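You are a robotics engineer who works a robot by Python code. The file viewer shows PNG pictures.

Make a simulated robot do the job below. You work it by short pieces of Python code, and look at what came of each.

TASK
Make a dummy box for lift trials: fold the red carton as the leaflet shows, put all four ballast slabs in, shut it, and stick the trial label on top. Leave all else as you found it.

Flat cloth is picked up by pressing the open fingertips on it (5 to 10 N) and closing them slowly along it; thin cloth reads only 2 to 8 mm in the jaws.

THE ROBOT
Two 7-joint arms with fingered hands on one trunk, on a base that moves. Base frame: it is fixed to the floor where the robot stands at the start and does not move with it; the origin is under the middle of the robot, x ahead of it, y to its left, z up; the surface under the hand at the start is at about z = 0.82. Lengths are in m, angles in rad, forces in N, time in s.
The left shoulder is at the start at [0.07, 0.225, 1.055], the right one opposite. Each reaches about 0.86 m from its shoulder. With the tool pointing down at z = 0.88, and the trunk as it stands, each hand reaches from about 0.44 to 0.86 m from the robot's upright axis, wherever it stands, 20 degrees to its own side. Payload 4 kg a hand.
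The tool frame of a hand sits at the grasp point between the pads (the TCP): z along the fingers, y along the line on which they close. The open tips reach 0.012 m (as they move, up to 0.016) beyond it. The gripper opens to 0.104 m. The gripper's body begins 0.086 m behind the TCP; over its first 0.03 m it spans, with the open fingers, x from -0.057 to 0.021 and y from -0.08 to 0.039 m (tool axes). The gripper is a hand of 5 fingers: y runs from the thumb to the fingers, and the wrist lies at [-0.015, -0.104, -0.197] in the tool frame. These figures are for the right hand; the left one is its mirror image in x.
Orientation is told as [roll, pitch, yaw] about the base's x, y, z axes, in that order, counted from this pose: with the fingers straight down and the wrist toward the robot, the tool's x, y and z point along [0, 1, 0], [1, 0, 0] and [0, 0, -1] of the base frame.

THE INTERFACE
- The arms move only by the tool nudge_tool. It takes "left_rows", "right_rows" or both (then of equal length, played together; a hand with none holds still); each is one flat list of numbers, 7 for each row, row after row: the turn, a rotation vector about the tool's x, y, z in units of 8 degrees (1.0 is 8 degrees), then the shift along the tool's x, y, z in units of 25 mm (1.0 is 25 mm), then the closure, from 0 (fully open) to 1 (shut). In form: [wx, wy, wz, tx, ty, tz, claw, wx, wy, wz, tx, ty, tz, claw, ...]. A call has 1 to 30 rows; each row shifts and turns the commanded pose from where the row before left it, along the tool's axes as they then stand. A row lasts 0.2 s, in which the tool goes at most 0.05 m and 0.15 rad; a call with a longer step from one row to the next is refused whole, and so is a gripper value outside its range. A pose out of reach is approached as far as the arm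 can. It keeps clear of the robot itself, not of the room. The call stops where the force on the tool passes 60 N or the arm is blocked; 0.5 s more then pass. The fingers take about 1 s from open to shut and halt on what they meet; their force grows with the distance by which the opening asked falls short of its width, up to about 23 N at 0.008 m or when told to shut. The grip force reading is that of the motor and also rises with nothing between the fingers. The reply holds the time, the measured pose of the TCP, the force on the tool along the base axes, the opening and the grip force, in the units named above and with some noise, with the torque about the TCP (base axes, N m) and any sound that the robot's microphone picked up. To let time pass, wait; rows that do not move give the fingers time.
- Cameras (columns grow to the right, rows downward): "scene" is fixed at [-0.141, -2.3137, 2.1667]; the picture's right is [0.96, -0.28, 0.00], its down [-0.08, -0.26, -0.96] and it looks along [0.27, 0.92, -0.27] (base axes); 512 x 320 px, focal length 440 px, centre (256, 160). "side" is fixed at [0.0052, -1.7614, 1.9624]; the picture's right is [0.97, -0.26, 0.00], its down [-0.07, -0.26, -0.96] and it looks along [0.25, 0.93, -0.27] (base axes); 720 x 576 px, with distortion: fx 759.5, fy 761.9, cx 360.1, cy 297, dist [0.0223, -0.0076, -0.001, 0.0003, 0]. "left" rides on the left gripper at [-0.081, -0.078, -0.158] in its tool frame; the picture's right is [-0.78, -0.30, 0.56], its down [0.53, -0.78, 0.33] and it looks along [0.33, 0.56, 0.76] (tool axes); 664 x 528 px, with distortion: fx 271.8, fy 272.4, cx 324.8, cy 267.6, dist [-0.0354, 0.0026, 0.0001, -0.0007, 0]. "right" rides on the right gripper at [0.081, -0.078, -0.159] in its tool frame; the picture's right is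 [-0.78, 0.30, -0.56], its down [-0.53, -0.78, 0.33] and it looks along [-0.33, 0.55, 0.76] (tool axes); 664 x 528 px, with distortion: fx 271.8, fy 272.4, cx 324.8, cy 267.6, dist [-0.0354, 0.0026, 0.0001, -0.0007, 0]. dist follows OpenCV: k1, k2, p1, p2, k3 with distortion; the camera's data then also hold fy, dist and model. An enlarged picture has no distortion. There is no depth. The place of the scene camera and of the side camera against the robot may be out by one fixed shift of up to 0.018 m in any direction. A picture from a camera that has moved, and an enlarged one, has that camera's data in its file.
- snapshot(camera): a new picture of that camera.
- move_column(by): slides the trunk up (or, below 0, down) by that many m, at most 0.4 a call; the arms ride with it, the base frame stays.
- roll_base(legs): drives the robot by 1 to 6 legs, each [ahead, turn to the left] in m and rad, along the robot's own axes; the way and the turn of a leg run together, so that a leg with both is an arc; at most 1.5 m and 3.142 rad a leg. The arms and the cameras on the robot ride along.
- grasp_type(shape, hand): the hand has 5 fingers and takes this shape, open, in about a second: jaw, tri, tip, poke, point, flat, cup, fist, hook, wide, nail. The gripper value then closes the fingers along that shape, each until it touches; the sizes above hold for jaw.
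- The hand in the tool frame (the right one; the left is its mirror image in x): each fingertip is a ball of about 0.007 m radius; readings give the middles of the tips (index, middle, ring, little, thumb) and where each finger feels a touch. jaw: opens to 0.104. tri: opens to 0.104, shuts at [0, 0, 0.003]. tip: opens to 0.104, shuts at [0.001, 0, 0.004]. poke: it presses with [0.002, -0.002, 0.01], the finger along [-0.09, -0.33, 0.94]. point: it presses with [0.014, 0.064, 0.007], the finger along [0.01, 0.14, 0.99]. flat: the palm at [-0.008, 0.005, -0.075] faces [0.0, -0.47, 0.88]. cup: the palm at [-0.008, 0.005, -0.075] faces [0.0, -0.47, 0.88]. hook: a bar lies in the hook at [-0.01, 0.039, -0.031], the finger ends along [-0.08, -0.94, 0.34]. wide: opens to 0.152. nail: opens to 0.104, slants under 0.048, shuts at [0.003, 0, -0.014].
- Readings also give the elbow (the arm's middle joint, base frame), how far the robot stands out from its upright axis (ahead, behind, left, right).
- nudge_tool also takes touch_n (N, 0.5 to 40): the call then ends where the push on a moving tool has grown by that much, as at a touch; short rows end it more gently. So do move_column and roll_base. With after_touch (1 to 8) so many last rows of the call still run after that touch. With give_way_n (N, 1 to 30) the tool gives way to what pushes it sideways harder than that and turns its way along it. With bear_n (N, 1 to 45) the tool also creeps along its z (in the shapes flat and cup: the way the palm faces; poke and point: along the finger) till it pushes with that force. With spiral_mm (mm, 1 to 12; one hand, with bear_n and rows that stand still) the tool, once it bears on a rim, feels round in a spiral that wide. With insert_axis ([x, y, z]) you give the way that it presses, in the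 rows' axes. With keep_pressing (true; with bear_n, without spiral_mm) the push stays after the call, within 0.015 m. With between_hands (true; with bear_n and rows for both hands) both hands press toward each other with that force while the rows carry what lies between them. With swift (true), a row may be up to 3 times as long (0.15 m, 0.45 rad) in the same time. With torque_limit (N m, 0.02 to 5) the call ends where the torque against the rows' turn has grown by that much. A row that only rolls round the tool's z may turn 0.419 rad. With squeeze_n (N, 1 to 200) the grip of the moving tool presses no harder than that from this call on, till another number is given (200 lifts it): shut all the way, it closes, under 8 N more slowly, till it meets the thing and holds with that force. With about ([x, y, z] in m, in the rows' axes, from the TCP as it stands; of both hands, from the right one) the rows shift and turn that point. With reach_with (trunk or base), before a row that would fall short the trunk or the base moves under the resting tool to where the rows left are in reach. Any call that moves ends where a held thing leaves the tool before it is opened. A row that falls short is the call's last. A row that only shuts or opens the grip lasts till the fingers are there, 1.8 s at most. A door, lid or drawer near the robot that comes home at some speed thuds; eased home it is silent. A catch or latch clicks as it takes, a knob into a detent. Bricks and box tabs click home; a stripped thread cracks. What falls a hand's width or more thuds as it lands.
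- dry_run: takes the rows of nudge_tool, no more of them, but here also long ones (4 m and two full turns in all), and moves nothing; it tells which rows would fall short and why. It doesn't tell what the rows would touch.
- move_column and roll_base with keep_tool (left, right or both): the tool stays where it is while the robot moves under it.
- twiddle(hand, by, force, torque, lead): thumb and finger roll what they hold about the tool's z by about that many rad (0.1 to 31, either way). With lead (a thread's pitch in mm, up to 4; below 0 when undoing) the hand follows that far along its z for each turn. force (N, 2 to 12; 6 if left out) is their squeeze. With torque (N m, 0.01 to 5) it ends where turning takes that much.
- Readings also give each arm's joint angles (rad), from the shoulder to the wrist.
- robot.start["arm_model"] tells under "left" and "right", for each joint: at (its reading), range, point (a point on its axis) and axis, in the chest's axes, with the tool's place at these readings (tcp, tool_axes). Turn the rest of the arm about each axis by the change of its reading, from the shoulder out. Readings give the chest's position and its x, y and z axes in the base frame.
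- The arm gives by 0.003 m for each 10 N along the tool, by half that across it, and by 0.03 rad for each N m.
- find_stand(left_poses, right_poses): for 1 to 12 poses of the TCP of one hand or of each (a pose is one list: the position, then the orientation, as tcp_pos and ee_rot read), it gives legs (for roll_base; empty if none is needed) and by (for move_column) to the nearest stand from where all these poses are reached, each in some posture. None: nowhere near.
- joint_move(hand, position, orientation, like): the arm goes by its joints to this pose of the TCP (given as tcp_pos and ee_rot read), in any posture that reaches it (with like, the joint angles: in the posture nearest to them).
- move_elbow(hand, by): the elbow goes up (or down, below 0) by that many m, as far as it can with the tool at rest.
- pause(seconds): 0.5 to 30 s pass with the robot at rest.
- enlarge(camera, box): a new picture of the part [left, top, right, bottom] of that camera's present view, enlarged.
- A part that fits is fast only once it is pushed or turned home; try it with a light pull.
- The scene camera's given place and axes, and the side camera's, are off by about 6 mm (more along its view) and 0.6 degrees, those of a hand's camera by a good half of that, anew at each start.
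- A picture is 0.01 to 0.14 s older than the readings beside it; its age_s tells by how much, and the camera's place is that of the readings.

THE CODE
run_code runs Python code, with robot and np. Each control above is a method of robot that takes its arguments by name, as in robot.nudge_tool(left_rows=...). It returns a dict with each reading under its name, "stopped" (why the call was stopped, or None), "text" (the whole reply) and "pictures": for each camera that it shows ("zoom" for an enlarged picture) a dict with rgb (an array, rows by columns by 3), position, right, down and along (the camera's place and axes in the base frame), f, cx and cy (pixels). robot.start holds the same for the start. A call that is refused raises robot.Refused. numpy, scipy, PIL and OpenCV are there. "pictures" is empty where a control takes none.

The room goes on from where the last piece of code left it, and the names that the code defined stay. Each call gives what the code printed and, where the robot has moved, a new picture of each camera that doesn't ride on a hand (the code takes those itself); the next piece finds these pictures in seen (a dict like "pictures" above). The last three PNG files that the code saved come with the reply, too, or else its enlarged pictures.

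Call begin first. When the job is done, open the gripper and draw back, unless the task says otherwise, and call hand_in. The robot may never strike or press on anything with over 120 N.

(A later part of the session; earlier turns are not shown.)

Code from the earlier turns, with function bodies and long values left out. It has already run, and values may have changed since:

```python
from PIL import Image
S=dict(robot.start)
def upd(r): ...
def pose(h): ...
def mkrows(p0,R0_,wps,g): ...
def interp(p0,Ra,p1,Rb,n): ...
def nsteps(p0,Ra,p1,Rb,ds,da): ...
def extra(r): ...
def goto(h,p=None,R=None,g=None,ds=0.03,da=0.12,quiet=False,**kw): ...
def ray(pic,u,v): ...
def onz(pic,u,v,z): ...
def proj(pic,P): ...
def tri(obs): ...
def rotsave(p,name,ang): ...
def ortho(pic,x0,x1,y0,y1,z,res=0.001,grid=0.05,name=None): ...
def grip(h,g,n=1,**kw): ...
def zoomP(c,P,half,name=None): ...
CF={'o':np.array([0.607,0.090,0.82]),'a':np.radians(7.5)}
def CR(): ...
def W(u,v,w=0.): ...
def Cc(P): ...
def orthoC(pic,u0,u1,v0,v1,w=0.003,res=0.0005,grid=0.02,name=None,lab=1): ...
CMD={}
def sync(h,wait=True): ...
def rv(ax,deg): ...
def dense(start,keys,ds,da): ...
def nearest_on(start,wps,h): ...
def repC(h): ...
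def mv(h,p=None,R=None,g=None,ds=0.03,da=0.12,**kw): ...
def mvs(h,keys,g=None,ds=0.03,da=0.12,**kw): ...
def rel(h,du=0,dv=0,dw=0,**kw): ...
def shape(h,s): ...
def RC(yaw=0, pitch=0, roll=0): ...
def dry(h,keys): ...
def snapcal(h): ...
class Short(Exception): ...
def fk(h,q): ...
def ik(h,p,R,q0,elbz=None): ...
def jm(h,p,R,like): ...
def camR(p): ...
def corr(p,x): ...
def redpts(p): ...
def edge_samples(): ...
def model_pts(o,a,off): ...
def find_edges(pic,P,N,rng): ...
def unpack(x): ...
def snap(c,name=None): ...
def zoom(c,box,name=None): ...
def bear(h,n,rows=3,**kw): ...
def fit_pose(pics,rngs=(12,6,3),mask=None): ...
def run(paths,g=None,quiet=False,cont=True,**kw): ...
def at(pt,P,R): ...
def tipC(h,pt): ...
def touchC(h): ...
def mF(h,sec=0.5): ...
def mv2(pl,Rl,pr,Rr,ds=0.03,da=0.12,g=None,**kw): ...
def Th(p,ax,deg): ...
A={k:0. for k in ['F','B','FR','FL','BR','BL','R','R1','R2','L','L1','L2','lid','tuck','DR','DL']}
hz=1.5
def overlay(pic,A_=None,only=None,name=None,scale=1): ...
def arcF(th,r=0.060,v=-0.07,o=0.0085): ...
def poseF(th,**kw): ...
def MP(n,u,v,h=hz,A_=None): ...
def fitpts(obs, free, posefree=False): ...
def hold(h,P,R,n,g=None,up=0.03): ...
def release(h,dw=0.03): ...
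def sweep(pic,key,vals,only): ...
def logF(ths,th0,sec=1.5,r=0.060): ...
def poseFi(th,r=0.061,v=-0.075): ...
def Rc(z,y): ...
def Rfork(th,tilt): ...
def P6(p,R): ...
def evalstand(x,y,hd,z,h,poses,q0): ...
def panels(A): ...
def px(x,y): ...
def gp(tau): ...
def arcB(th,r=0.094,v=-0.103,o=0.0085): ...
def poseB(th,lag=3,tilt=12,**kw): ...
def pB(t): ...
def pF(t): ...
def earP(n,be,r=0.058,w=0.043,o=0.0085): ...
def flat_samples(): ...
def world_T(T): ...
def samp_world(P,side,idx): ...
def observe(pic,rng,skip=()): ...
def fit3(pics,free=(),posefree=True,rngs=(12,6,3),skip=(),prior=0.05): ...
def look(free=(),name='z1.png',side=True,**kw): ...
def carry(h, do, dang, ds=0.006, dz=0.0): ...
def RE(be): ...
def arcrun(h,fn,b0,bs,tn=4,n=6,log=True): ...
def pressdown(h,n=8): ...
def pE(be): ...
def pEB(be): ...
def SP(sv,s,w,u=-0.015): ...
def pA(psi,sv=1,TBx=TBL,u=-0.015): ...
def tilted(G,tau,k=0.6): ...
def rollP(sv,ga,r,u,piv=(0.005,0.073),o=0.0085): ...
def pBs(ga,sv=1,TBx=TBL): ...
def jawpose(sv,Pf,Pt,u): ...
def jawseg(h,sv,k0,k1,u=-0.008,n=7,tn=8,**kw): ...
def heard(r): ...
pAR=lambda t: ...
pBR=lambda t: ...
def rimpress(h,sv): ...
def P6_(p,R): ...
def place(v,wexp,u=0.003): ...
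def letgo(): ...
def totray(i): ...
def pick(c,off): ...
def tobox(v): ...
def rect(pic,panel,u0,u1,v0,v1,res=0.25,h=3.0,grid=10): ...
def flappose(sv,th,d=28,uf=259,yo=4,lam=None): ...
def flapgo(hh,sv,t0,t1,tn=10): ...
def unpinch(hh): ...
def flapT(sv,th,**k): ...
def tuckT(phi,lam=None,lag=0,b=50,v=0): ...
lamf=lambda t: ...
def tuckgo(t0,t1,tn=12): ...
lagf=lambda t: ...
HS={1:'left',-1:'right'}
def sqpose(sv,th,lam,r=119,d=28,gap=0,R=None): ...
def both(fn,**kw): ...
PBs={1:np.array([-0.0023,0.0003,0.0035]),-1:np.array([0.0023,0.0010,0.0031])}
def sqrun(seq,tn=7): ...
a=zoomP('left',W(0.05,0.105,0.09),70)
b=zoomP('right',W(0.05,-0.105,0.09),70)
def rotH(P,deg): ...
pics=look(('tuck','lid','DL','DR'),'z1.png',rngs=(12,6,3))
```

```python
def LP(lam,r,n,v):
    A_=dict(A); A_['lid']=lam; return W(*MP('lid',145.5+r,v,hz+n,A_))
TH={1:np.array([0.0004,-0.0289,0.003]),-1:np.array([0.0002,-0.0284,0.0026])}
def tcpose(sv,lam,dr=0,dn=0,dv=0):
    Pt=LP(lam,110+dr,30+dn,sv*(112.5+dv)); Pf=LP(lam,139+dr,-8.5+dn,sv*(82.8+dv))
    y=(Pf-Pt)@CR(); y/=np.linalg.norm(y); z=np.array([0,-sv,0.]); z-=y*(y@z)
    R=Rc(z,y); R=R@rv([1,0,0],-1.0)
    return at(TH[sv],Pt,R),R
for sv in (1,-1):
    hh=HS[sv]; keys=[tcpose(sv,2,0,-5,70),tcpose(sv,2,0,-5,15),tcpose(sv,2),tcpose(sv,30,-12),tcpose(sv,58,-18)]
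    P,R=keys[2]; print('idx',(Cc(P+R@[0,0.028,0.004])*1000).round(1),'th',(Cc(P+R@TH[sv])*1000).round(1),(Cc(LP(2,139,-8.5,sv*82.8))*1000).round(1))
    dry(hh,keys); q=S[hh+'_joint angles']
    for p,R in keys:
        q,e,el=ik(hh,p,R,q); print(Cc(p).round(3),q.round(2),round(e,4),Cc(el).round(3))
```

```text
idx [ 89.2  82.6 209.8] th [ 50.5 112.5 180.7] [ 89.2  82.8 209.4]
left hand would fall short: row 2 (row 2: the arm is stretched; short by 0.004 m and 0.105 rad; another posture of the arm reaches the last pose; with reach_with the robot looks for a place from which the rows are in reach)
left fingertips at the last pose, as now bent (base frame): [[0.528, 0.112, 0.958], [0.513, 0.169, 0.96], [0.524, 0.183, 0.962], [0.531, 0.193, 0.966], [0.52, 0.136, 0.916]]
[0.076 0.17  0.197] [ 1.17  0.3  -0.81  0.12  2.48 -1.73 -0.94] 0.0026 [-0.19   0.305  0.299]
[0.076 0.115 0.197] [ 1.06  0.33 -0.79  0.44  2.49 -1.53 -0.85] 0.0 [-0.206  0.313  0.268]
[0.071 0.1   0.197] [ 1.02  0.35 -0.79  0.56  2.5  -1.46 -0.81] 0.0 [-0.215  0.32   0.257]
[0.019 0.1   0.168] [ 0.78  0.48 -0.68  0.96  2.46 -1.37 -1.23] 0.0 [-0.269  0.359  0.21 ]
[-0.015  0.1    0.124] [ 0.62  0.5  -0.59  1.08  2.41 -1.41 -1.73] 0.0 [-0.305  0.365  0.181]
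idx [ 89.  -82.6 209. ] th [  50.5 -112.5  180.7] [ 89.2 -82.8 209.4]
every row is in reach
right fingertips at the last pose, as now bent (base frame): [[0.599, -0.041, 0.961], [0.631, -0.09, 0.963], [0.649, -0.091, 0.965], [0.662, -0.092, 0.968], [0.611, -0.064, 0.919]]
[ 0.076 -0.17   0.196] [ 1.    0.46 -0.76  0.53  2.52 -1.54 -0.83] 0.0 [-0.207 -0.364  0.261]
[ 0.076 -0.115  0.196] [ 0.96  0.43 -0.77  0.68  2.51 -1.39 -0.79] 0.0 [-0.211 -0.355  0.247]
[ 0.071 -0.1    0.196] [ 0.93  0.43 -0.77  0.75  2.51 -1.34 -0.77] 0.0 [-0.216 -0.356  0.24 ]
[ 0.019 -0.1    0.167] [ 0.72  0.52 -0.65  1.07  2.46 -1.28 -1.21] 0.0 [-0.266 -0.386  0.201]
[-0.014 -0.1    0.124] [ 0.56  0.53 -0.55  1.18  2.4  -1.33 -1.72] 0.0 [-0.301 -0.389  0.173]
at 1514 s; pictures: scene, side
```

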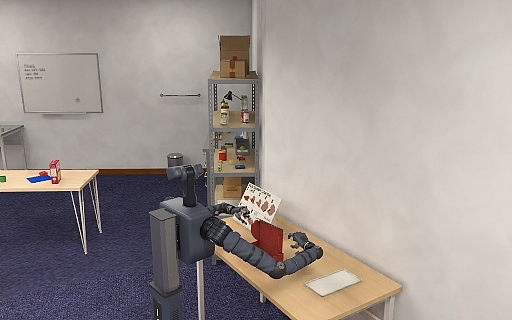

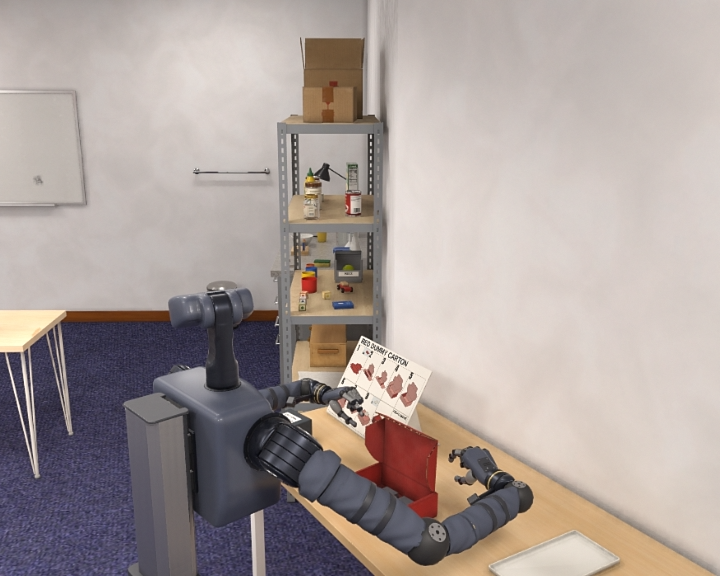

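```python
r=upd(robot.roll_base(legs=[[0.05,0]],keep_tool='both')); print(extra(r),S['robot x, y, heading'])
sync('left'); sync('right')
both(lambda sv:tcpose(sv,2,0,-6,65),g={'left':0.6,'right':0.6},quiet=True)
both(lambda sv:tcpose(sv,2,0,-6,20),ds=0.008,touch_n=2)
pics=look(('tuck','lid','DL','DR'),'z1.png',rngs=(8,5,3)); print(S['left_fingertips'],S['right_fingertips'],S['left_joint angles'],S['right_joint angles'])
```

```text
[0.1287, -0.1785, 0.453]
left C [ 75.6 120.4 198.8] err [-1.8  0.   2.1] aerr 0.2 F [ 0.5  0.2 -1.9] w 0.0407 gf 0.1
right C [  76.7 -120.6  196.4] err [-0.6 -0.4  0.6] aerr 0.3 F [0.6 0.7 0. ] w 0.041 gf 0.0
fit3 [112, 81, 52] med 0.95 {'tuck': '54.6(2.1)', 'lid': '1.3(0.2)', 'DL': '68.1(1.1)', 'DR': '69.5(1.3)'} pose [ 0.7 -1.   0.1] hd 24.4 [0.5787 0.0404]
[[-0.0002, 0.0279, 0.0042], [0.009, -0.0044, -0.0463], [0.0246, -0.0081, -0.0545], [0.0364, -0.008, -0.0616], [0.0001, -0.0292, 0.0034]] [[0.0001, 0.0278, 0.0041], [-0.0092, -0.004, -0.0465], [-0.0256, -0.007, -0.055], [-0.037, -0.0081, -0.0619], [-0.0001, -0.0295, 0.003]] [0.826, 0.511, -0.679, 0.949, 2.456, -1.354, -0.7] [0.757, 0.562, -0.651, 1.065, 2.456, -1.264, -0.682]
at 1522 s; pictures: scene, side, z1.png
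```

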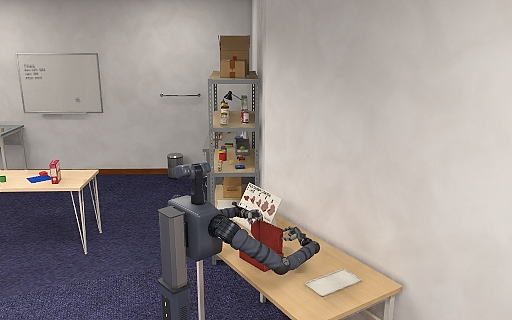

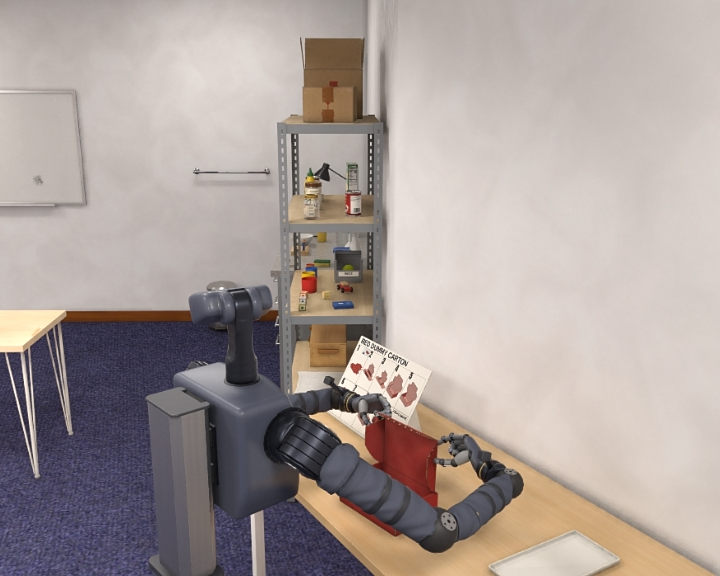

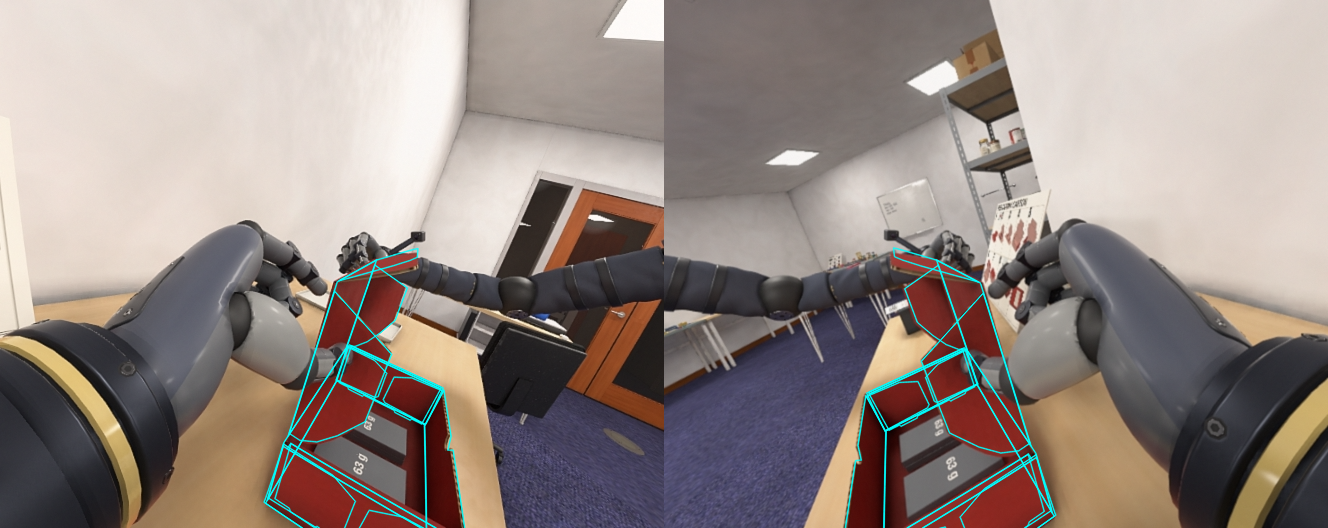

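```python
A['tuck']=60
TH={1:np.array([0.0001,-0.0292,0.0034]),-1:np.array([0.0,-0.0295,0.003])}
OFF={hh:(CMD[hh][0]-pose(hh)[0])*0 for hh in('left','right')}
def tcrun(seq,tn=7):
    paths={HS[sv]:[(lambda P,R:(P+OFF[HS[sv]],R))(*tcpose(sv,*s)) for s in seq] for sv in (1,-1)}
    r=run(paths,touch_n=tn,cont=False,quiet=True); upd(robot.pause(seconds=0.5))
    for sv in (1,-1):
        hh=HS[sv]; p,R=pose(hh); ft=S[hh+'_fingertips']
        print(hh,'thumb',(Cc(p+R@np.array(ft[4]))*1000).round(1),'idx',(Cc(p+R@np.array(ft[0]))*1000).round(1),'err',((p-CMD[hh][0]+OFF[hh])@CR()*1000).round(1),'F',(np.array(S[hh+'_mean force'])@CR()).round(2))
    print(r['stopped'],heard(r),[l for l in r['text'].split('\n') if '_touch' in l]); return r
tcrun([(1.3,0,-6+4*s,20-19*s) for s in np.linspace(0,1,9)[1:]]+[(1.3,0,0,1)])
tcrun([(l,-10*(l-1.3)/19,0,1) for l in np.linspace(1.3,20,12)[1:]])
A.update(DL=88,DR=88,lid=19)
pics=look(('tuck','lid','DL','DR'),'z1.png',rngs=(10,6,3))
```

```text
left thumb [ 50.2 111.9 183.4] idx [ 89.   82.7 211.7] err [-2.1 -1.   1.9] F [ 0.34  1.34 -0.21]
right thumb [  53.4 -115.4  180.4] idx [ 91.6 -84.9 209.1] err [ 0.3 -1.6 -0.5] F [-0.47 -1.76 -0.23]
None [] ['left_touch: [-, -, -, -, [-0.0013, -0.027, 0.0094]]', 'right_touch: [-, -, -, -, [-0.0003, -0.0261, 0.0091]]']
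left thumb [ 18.8 112.5 160.6] idx [ 47.   84.4 200.4] err [-2.3 -0.8  2.7] F [0.32 1.67 1.01]
right thumb [  21.1 -114.4  159.6] idx [ 48.1 -83.9 198.9] err [-0.9 -0.6  2.4] F [ 0.22 -1.32  1.16]
None [] ['left_touch: [[-0.0044, 0.0245, 0.0065], -, -, -, [0.0002, -0.0258, 0.0095]]', 'right_touch: [[0.0038, 0.0238, 0.0067], -, -, -, [-0.0001, -0.0256, 0.0093]]']
fit3 [105, 101, 125] med 0.98 {'tuck': '56.4(1.2)', 'lid': '21.1(0.3)', 'DL': '104.4(1.7)', 'DR': '104.3(1.5)'} pose [-0.4  0.4  0.7] hd 25.1 [0.5781 0.0405]
at 1528 s; pictures: scene, side, z1.png
```

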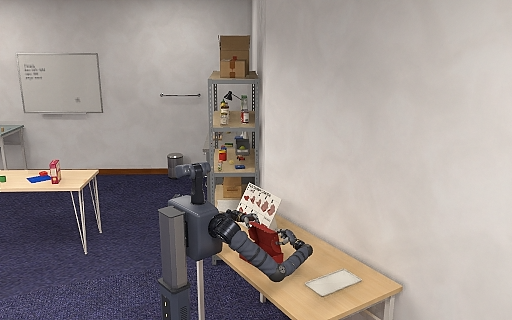

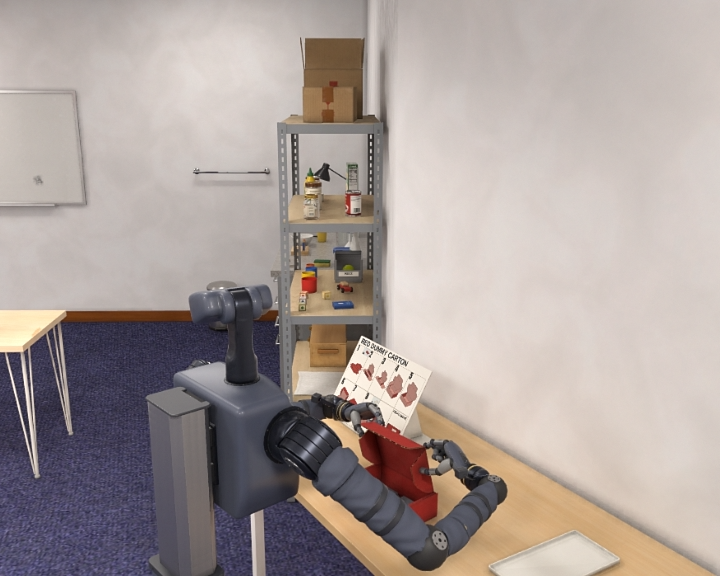

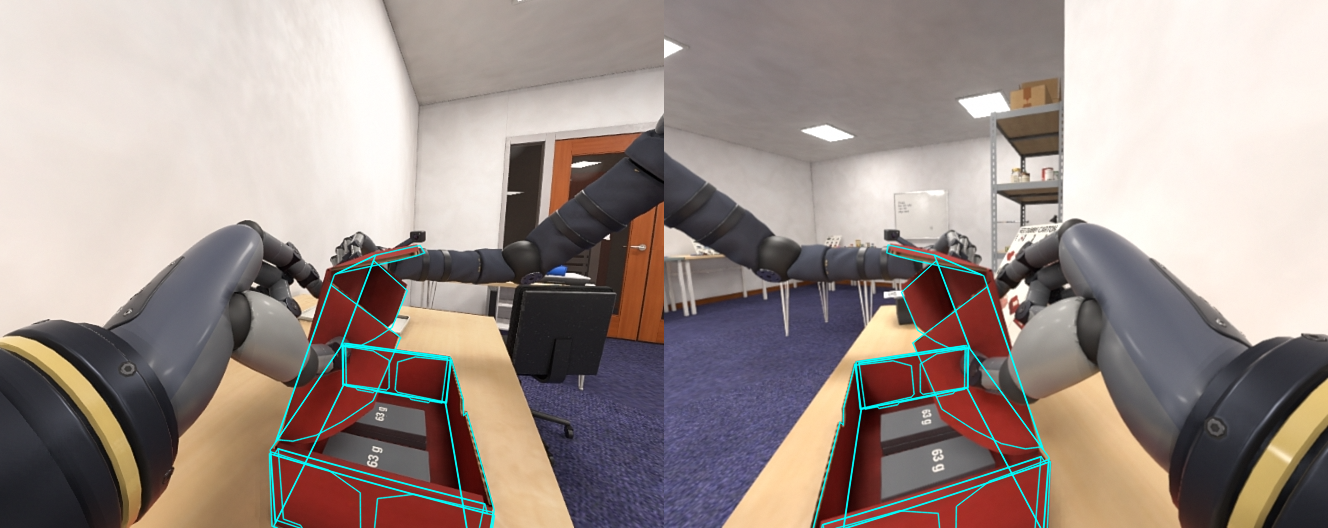

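```python
CF['a']=np.radians(24.6); A.update(DL=88,DR=88,lid=19.5,tuck=60)
a=zoomP('left',W(0.04,0.105,0.095),75); b=zoomP('right',W(0.04,-0.105,0.095),75)
Image.fromarray(np.vstack([np.hstack([a['rgb'],b['rgb']]),np.hstack([overlay(a,only=['DL','L1','lid']),overlay(b,only=['DR','R1','lid'])])])).save('z3.png')
```

```text
at 1528 s; pictures: z3.png
```

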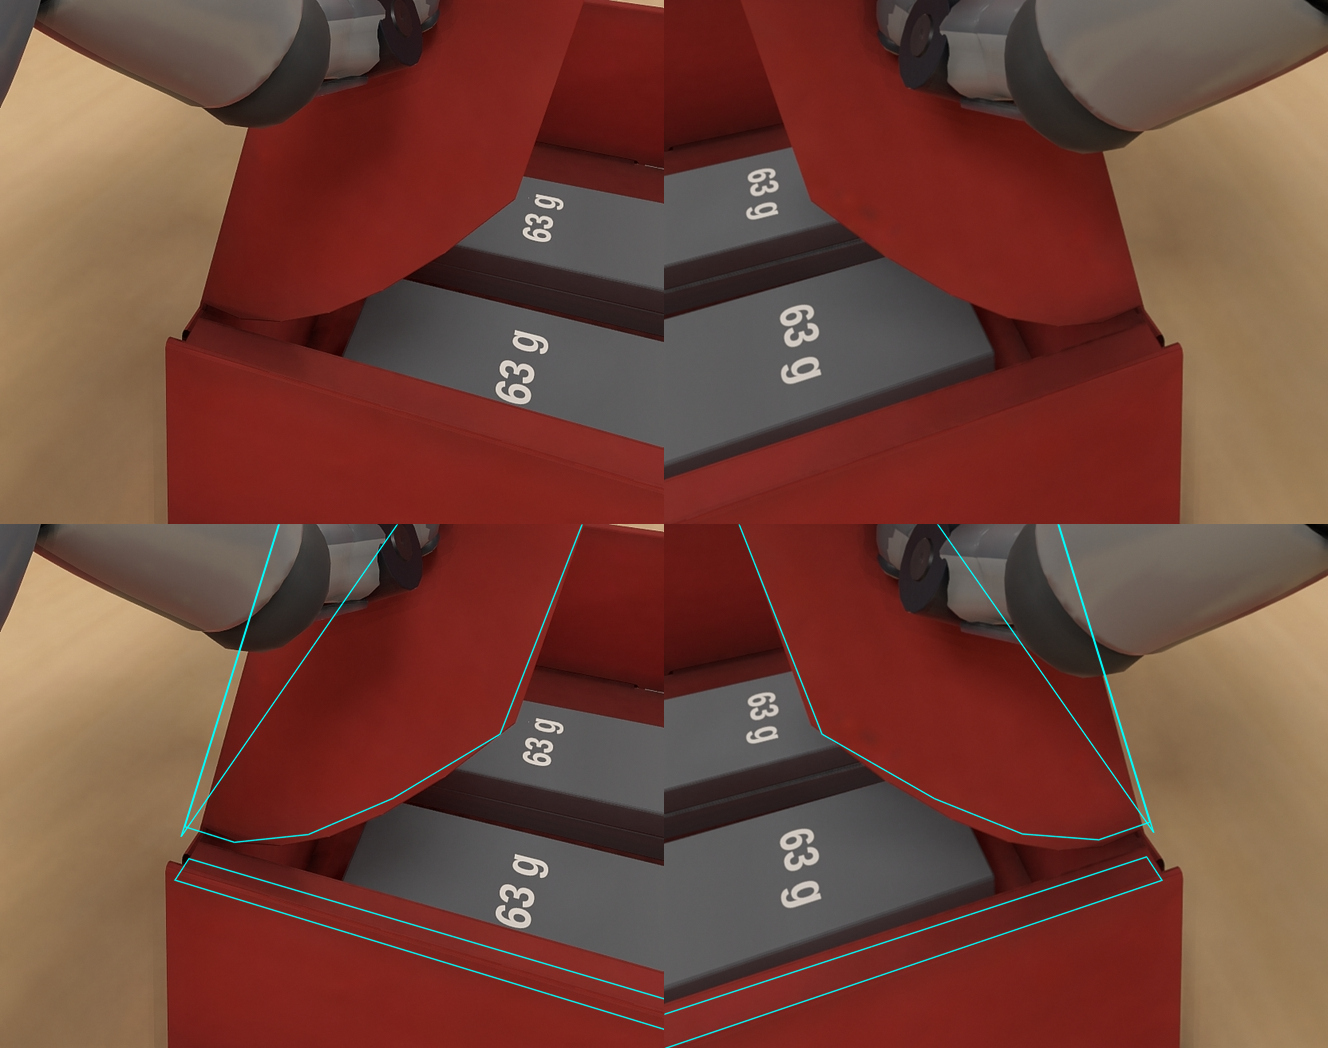

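```python
A['B']=89.5
tcrun([(l,-10-3*(l-18)/22,-2.5*(1-(l-18)/22),1) for l in np.linspace(18,39,13)[1:]],tn=5)
A.update(lid=39)
a=zoomP('left',W(0.02,0.105,0.085),85); b=zoomP('right',W(0.02,-0.105,0.085),85)
Image.fromarray(np.vstack([np.hstack([a['rgb'],b['rgb']]),np.hstack([overlay(a,only=['DL','L1','lid']),overlay(b,only=['DR','R1','lid'])])])).save('z3.png')
```

```text
left thumb [ -6.2 111.  133.7] idx [  4.8  83.1 176.6] err [-0.3 -1.   2.1] F [0.06 1.43 1.94]
right thumb [  -4.9 -114.3  128.6] idx [  6.5 -84.  174.3] err [ 0.9 -0.5 -0.1] F [-0.39 -1.88  1.44]
None [] ['left_touch: [[-0.004, 0.023, 0.0074], -, -, -, [-0.0017, -0.0249, 0.0089]]', 'right_touch: [[0.0043, 0.024, 0.0061], -, -, -, [-0.0002, -0.0248, 0.0087]]']
at 1531 s; pictures: scene, side, z3.png
```

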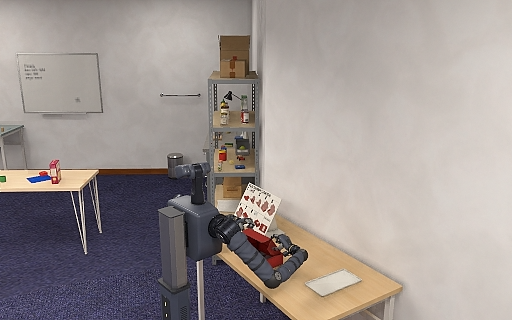

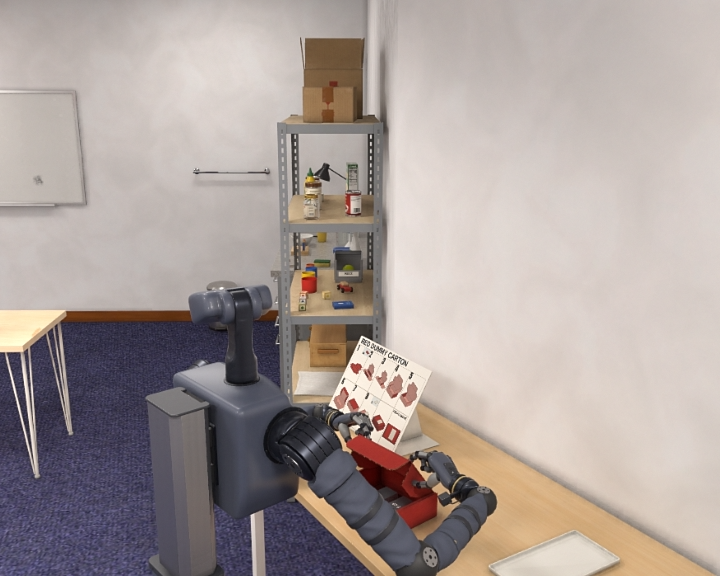

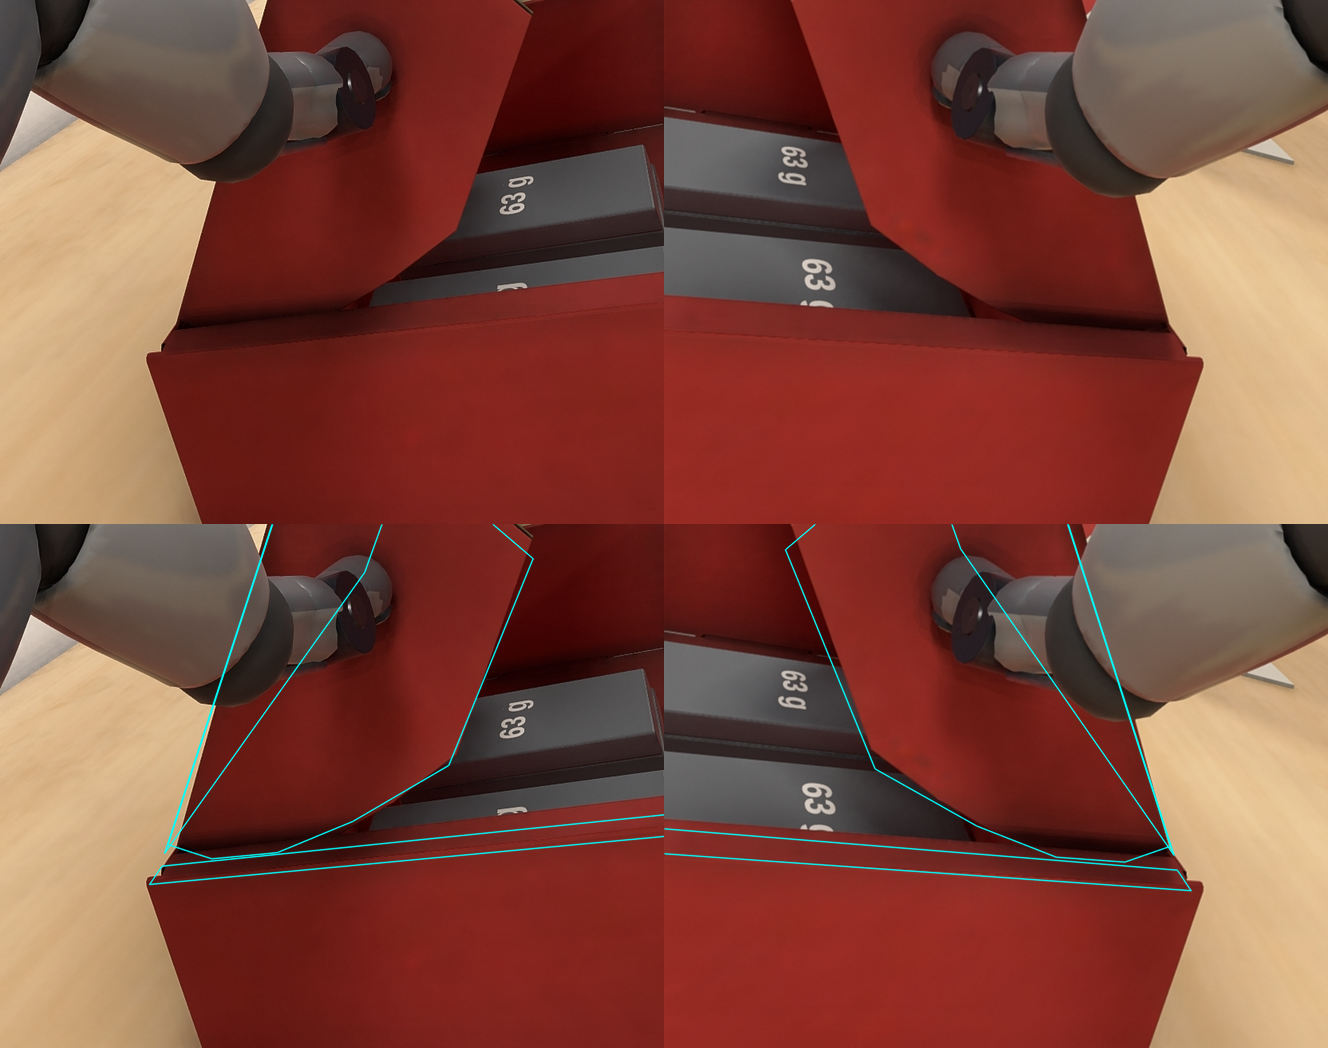

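```python
print(Cc(np.array(S['left_elbow'])),Cc(np.array(S['right_elbow'])))
tcrun([(l,-13+3*(l-39)/21,0,1) for l in np.linspace(39,60,13)[1:]],tn=5)
print(Cc(np.array(S['left_elbow'])),Cc(np.array(S['right_elbow'])))
A.update(lid=59,DL=88,DR=88)
pics=look(('tuck','lid'),'z1.png',rngs=(10,6,3))
```

```text
[-0.2861  0.3901  0.1735] [-0.2845 -0.4051  0.167 ]
left thumb [-27.1 112.3  99.9] idx [-31.9  83.  145. ] err [-2.  -1.2  1.8] F [1.08 1.1  0.45]
right thumb [ -25.5 -115.    96.5] idx [-30.9 -84.6 144.1] err [-1.5 -1.1  0.9] F [ 0.43 -1.66  0.26]
None [] ['left_touch: [[-0.0038, 0.0233, 0.0064], -, -, -, [0.001, -0.0234, 0.0093]]', 'right_touch: [[0.0039, 0.0247, 0.0075], -, -, -, [0.0002, -0.0265, 0.0088]]']
[-0.3179  0.389   0.1511] [-0.3142 -0.4035  0.1474]
fit3 [84, 90, 113] med 0.75 {'tuck': '71.8(3.9)', 'lid': '58.3(0.1)'} pose [-4.   1.   0.5] hd 25.1 [0.5741 0.0397]
at 1536 s; pictures: scene, side, z1.png
```

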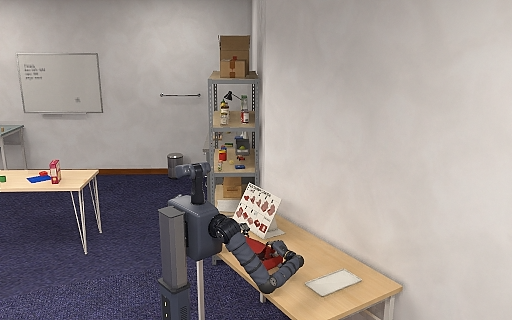

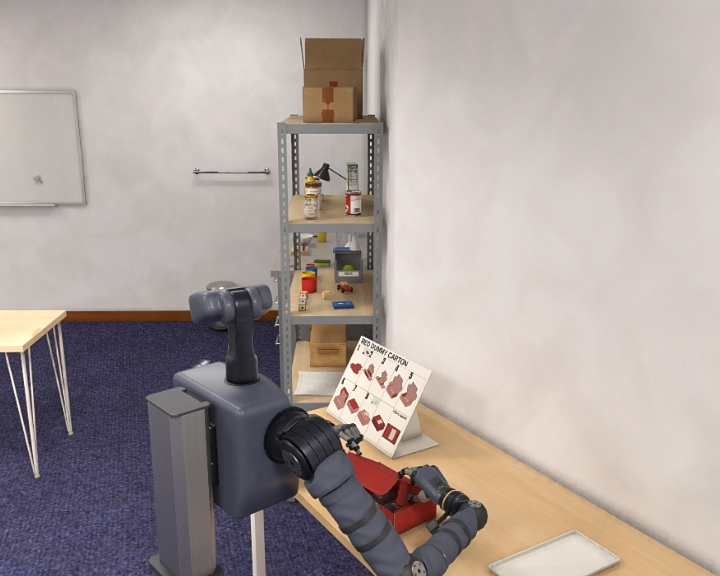

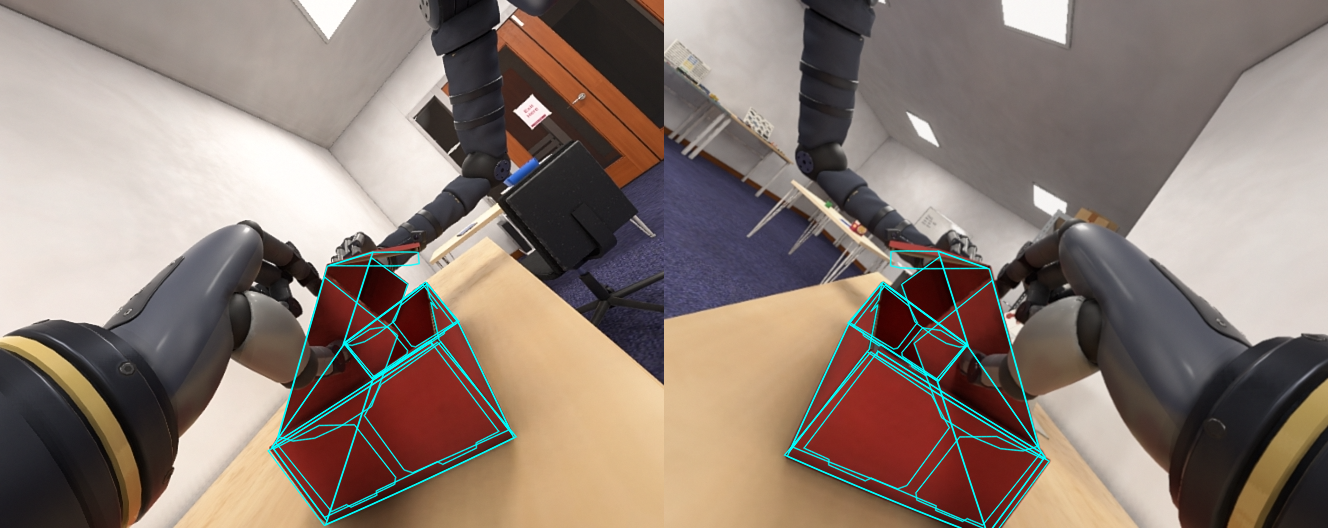

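```python
def awayP(sv,dv,dn):
    P,R=CMD[HS[sv]]; nrm=LP(58,100,1,0)-LP(58,100,0,0); return P+CR()@[0,sv*dv/1000,0]+nrm*dn,R
both(lambda sv:awayP(sv,8,0),ds=0.002,quiet=True)
both(lambda sv:awayP(sv,4,-14),ds=0.002,quiet=True)
upd(robot.pause(seconds=1.0)); print(S['left_mean force'],S['right_mean force'])
A.update(tuck=60,lid=54)
pics=look(('lid',),'z1.png',rngs=(12,6,3))
```

```text
(held thing left; going on)
[-0.04, -0.06, 0.04] [-0.05, -0.29, -0.19]
fit3 [113, 96, 126] med 0.98 {'lid': '52.9(0.1)'} pose [-1.3 -0.9  0.4] hd 25.6 [0.5734 0.0384]
at 1542 s; pictures: scene, side, z1.png
```

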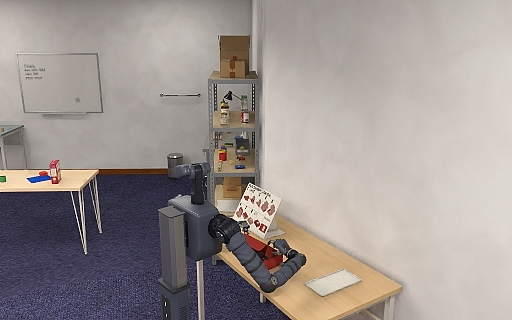

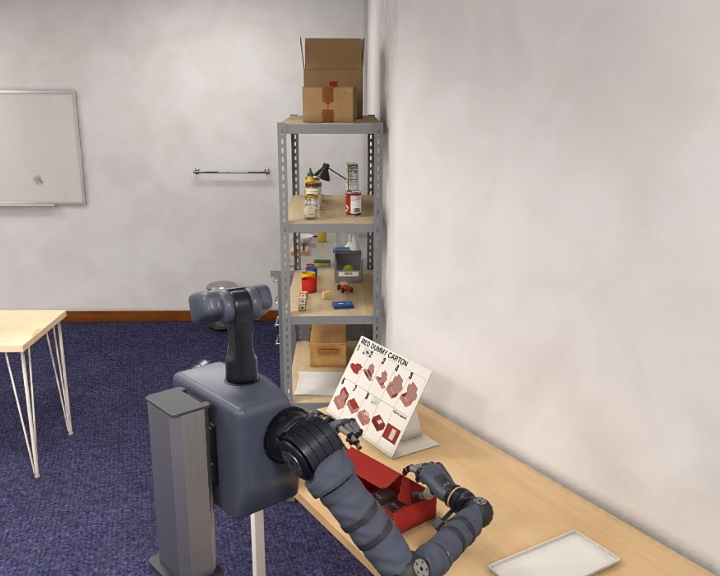

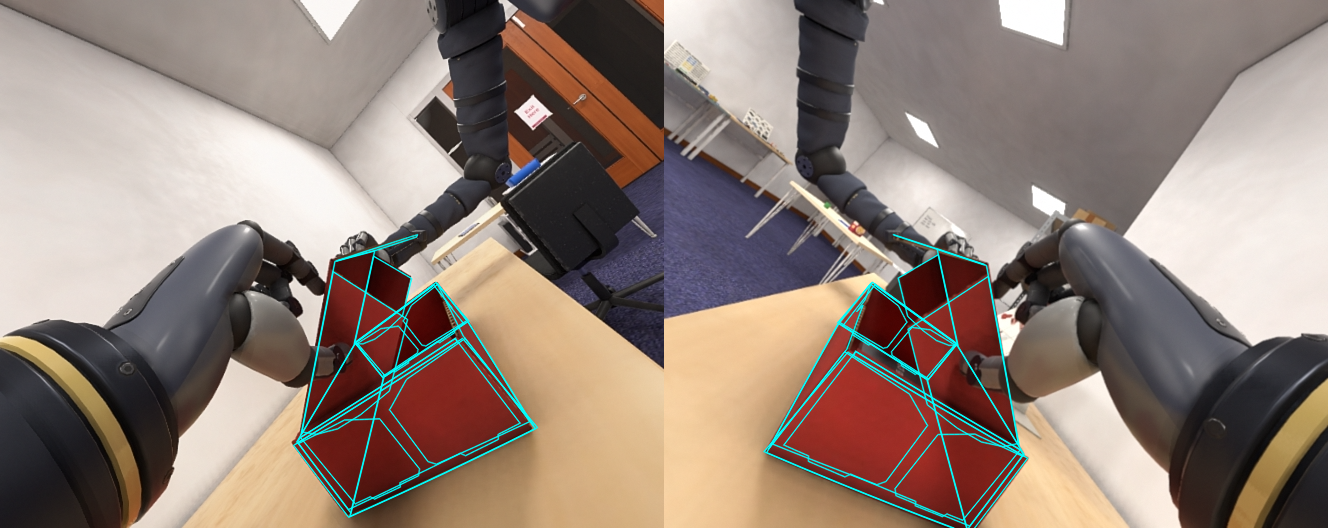

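```python
both(lambda sv:awayP(sv,4,-20),ds=0.003,quiet=True)
both(lambda sv:awayP(sv,45,-10),ds=0.01,quiet=True)
both(lambda sv:(W(-0.03,sv*0.19,0.17),RC(-65*sv,25)),quiet=True)
A['lid']=50
pics=look(('lid','tuck','B'),'z1.png',rngs=(14,8,4,3)); print(S['left_joint angles'],S['right_joint angles'],Cc(np.array(S['left_elbow'])),Cc(np.array(S['right_elbow'])))
```

```text
fit3 [129, 124, 39] med 0.66 {'lid': '50.5(0.4)', 'tuck': '62.4(1.1)', 'B': '91.4(0.3)'} pose [ 2.1  0.  -0.8] hd 24.8 [0.5753 0.0393]
[0.407, 1.143, -0.525, 2.012, 1.868, -0.77, -0.796] [0.361, 1.14, -0.483, 2.028, 1.845, -0.766, -0.784] [-0.3646  0.5136  0.2874] [-0.3506 -0.5257  0.2777]
at 1547 s; pictures: scene, side, z1.png
```

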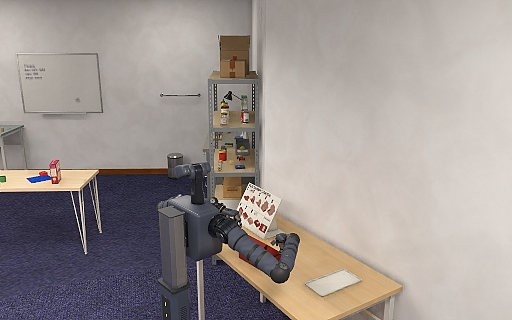

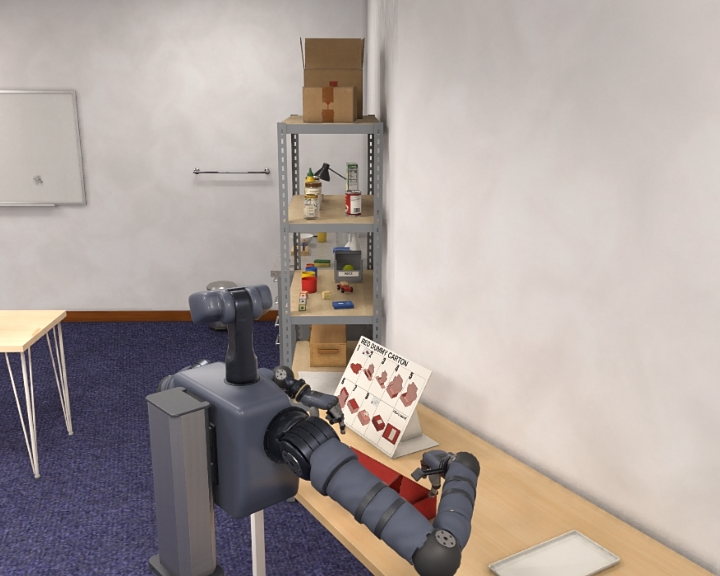

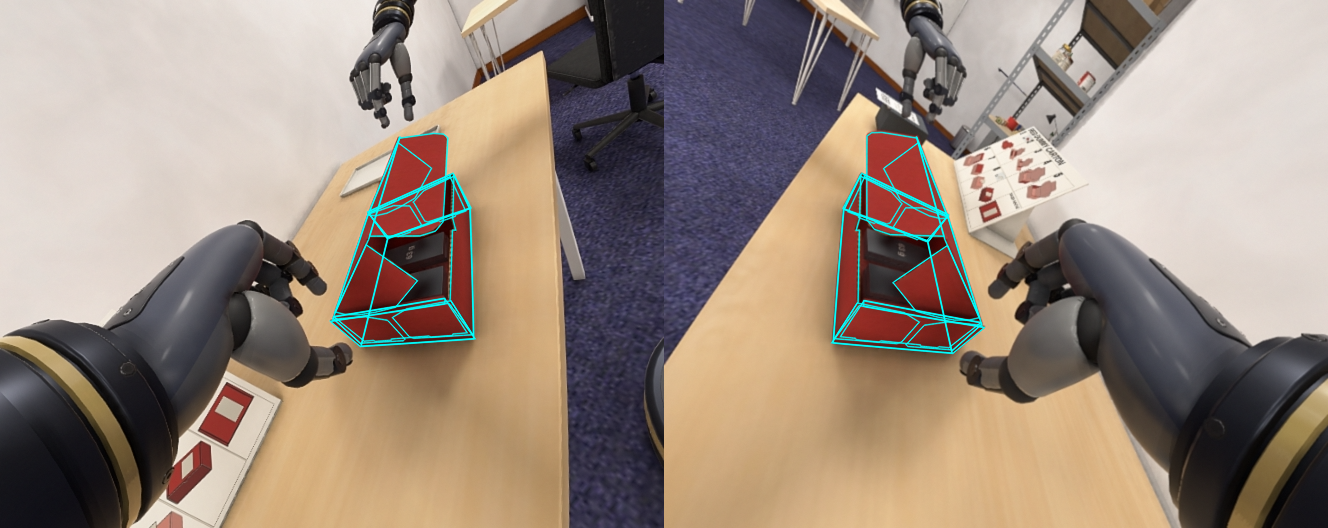

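```python
shape('left','poke'); shape('right','jaw'); grip('right',0.55); upd(robot.pause(seconds=0.5)); print(S['right_fingertips'])
Rb=RC(-105,40)
kb=[(at(PBs[1],W(0.10,0.15,0.12),Rb),Rb),(at(PBs[1],W(0.10,0.07,0.09),Rb),Rb),(at(PBs[1],W(0.097,0.07,0.052),Rb),Rb)]
dry('left',kb)
ft=np.array(S['right_fingertips']); TBj=ft[4].copy(); FBj=(ft[0]+ft[1])/2; FBj[0]=0; TBj[0]=0; Dj=np.linalg.norm(FBj-TBj); print(TBj,FBj,Dj)
def ktpose(lam,phi,dt=41,gap=0,gapf=0,v=30):
    A_=dict(A); A_['lid']=lam; A_['tuck']=phi
    Pt=W(*MP('tuck',296+dt,v,-7-gap,A_))
    o=LP(lam,0,-8.5-gapf,v); e=LP(lam,1000,-8.5-gapf,v)-o
    t=(Pt-o)@e; dist=np.linalg.norm(Pt-o-t*e); Pf=o+e*(t-np.sqrt(Dj**2-dist**2))
    y=(Pf-Pt)@CR(); y/=np.linalg.norm(y); z=np.array([y[2],0,-y[0]])
    R=Rc(z,y); a=np.degrees(np.arctan2(*(FBj-TBj)[[2,1]])); R=R@rv([1,0,0],-a)
    return at(TBj,Pt,R),R
L0=A['lid']
P,R=ktpose(L0,101); print(Cc(P+R@FBj)*1000,Cc(P+R@TBj)*1000,CR().T@R[:,2])
kr=[(W(-0.06,-0.08,0.23),RC(25,10)),(ktpose(L0,62)[0]+[0,0,0.05],ktpose(L0,62)[1]),ktpose(L0,62),ktpose(L0,101),ktpose(70,101)]
dry('right',kr); q=S['right_joint angles']
for p,R in kr:
    q,e,el=ik('right',p,R,q); print(Cc(p).round(3),q.round(2),round(e,4),Cc(el).round(3))
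```

```text
[[0.0065, 0.0296, 0.0036], [-0.0114, 0.0306, 0.0038], [-0.0281, 0.0314, 0.0011], [-0.0426, 0.0329, -0.0138], [-0.0002, -0.031, 0.0025]]
left hand would fall short: row 2, 3, 4 (row 2: the arm is stretched; short by 0.006 m and 0.035 rad; the last pose is in reach with the trunk moved by -0.05 m; with reach_with the robot looks for a place from which the rows are in reach)
left fingertips at the last pose, as now bent (base frame): [[0.635, 0.143, 0.872], [0.64, 0.181, 0.907], [0.654, 0.191, 0.912], [0.666, 0.198, 0.916], [0.626, 0.174, 0.903]]
[ 0.     -0.031   0.0025] [0.     0.0301 0.0037] 0.061111782824591204
[-11.5152  30.     149.0013] [-69.8282  30.     130.719 ] [ 0.3178 -0.     -0.9481]
every row is in reach
right fingertips at the last pose, as now bent (base frame): [[0.529, 0.059, 0.935], [0.537, 0.044, 0.935], [0.543, 0.028, 0.937], [0.542, 0.012, 0.95], [0.488, 0.033, 0.898]]
[-0.06 -0.08  0.23] [ 0.7   0.49 -0.66  2.44  0.56 -1.78  0.69] 0.0 [-0.217 -0.375  0.194]
[-0.054  0.03   0.21 ] [ 1.19  0.19 -1.29  2.1   0.55 -2.01  1.52] 0.0 [-0.117 -0.272  0.294]
[-0.054  0.03   0.16 ] [ 1.12  0.23 -1.39  2.08  0.45 -1.92  1.54] 0.0 [-0.128 -0.282  0.271]
[-0.041  0.03   0.143] [ 1.11  0.24 -1.58  2.11  0.15 -1.88  1.63] 0.0 [-0.131 -0.286  0.266]
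[-0.059  0.03   0.1  ] [ 1.05  0.18 -1.92  2.04 -0.33 -1.97  1.82] 0.0 [-0.143 -0.268  0.239]
at 1552 s; pictures: scene, side
```

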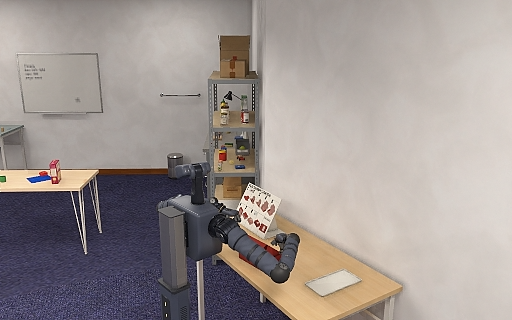

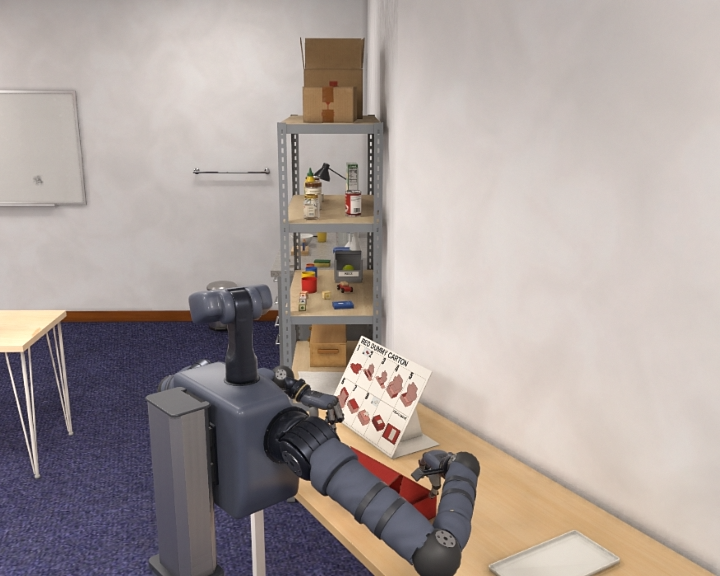

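```python
r=upd(robot.move_column(by=-0.07,keep_tool='both')); print(extra(r),S['chest position']); sync('left'); sync('right')
Rb=RC(-100,35)
kb=[(at(PBs[1],W(0.06,0.16,0.14),Rb),Rb),(at(PBs[1],W(0.10,0.14,0.11),Rb),Rb),(at(PBs[1],W(0.10,0.075,0.09),Rb),Rb),(at(PBs[1],W(0.097,0.075,0.053),Rb),Rb)]
dry('left',kb); q=S['left_joint angles']
for p,R in kb:
    q,e,el=ik('left',p,R,q); print(Cc(p).round(3),q.round(2),round(e,4),Cc(el).round(3))
kr=[(W(-0.03,-0.08,0.23),RC(25,10)),(ktpose(L0,62,v=15)[0]+[0,0,0.04],ktpose(L0,62)[1]),ktpose(L0,62,v=15),ktpose(L0,101,v=15),ktpose(70,101,v=15)]
dry('right',kr); q=S['right_joint angles']
for p,R in kr:
    q,e,el=ik('right',p,R,q); print(Cc(p).round(3),q.round(2),round(e,4),Cc(el).round(3))
```

```text
[0.1279, -0.1765, 1.1592]
every row is in reach
left fingertips at the last pose, as now bent (base frame): [[0.632, 0.148, 0.873], [0.635, 0.183, 0.911], [0.648, 0.193, 0.916], [0.66, 0.201, 0.921], [0.621, 0.175, 0.907]]
[0.063 0.162 0.143] [ 0.96  0.57 -0.61  1.09  2.1  -1.65 -1.37] 0.0 [-0.192  0.39   0.191]
[0.103 0.142 0.113] [ 1.07  0.42 -0.67  0.77  2.04 -1.68 -1.53] 0.0 [-0.158  0.346  0.205]
[0.103 0.077 0.093] [ 1.03  0.33 -0.7   0.81  2.   -1.57 -1.5 ] 0.0 [-0.155  0.318  0.189]
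[0.1   0.077 0.056] [ 0.99  0.31 -0.71  0.75  1.99 -1.56 -1.59] 0.0 [-0.158  0.311  0.179]
every row is in reach
right fingertips at the last pose, as now bent (base frame): [[0.537, 0.044, 0.934], [0.545, 0.029, 0.934], [0.55, 0.013, 0.937], [0.549, -0.003, 0.949], [0.495, 0.019, 0.897]]
[-0.03 -0.08  0.23] [ 1.06  0.57 -0.74  2.32  0.84 -1.76  0.82] 0.0 [-0.163 -0.394  0.213]
[-0.054  0.015  0.2  ] [ 1.42  0.24 -1.27  2.14  0.81 -2.01  1.6 ] 0.0 [-0.099 -0.287  0.296]
[-0.054  0.015  0.16 ] [ 1.35  0.27 -1.36  2.15  0.72 -1.95  1.63] 0.0 [-0.104 -0.294  0.274]
[-0.041  0.015  0.143] [ 1.35  0.27 -1.55  2.21  0.42 -1.94  1.71] 0.0 [-0.105 -0.294  0.27 ]
[-0.059  0.015  0.1  ] [ 0.97  0.25 -1.68  2.23 -0.4  -2.01  1.52] 0.0 [-0.154 -0.289  0.155]
at 1555 s; pictures: scene, side
```

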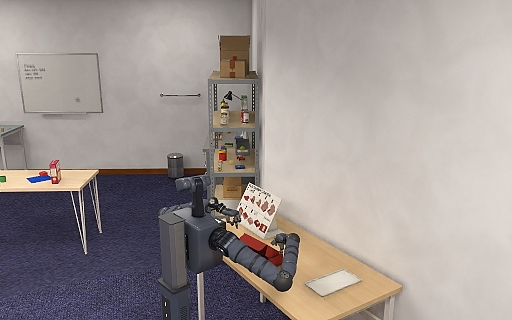

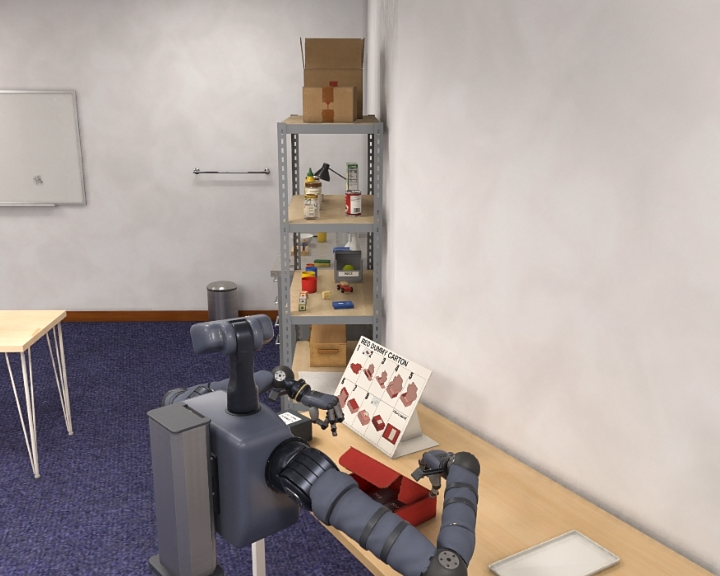

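```python
_kt=ktpose
def kt(lam,phi,dt=41,gap=0,gapf=0,v=20,lean=10):
    P,R=_kt(lam,phi,dt,gap,gapf,v); Pt=P+R@TBj; R=R@rv([0,1,0],lean); return at(TBj,Pt,R),R
print((CR().T@kt(L0,101)[1][:,2]).round(2))
mvs('left',kb[:3],quiet=True); mv('left',*kb[3],ds=0.006,touch_n=2)
mvs('right',[(W(-0.03,-0.10,0.215),RC(25,10)),(kt(L0,62,gap=6,gapf=6)[0]+[0,0,0.035],kt(L0,62)[1])],quiet=True)
mv('right',*kt(L0,62,gap=6,gapf=6),ds=0.006,touch_n=2)
pics=look(('lid','tuck'),'z1.png',rngs=(8,4,3)); print(S['right_joint angles'])
```

```text
[ 0.31  0.17 -0.93]
left C [99.8 76.7 55.1] err [ 0.2 -0.1 -0.6] aerr 0.2 F [-0.4 -0.1 -0.6] w 0.0003 gf 0.0
right C [-56.7  19.8 167. ] err [-0.   0.2 -0.2] aerr 0.3 F [-0.4 -0.5  0.7] w 0.0459 gf 0.1
fit3 [44, 35, 94] med 0.75 {'lid': '49.8(0.2)', 'tuck': '65.3(0.5)'} pose [ 1.6 -0.5  2. ] hd 26.7 [0.5769 0.0395]
[1.323, 0.353, -1.356, 2.26, 0.627, -1.831, 1.717]
at 1565 s; pictures: scene, side, z1.png
```

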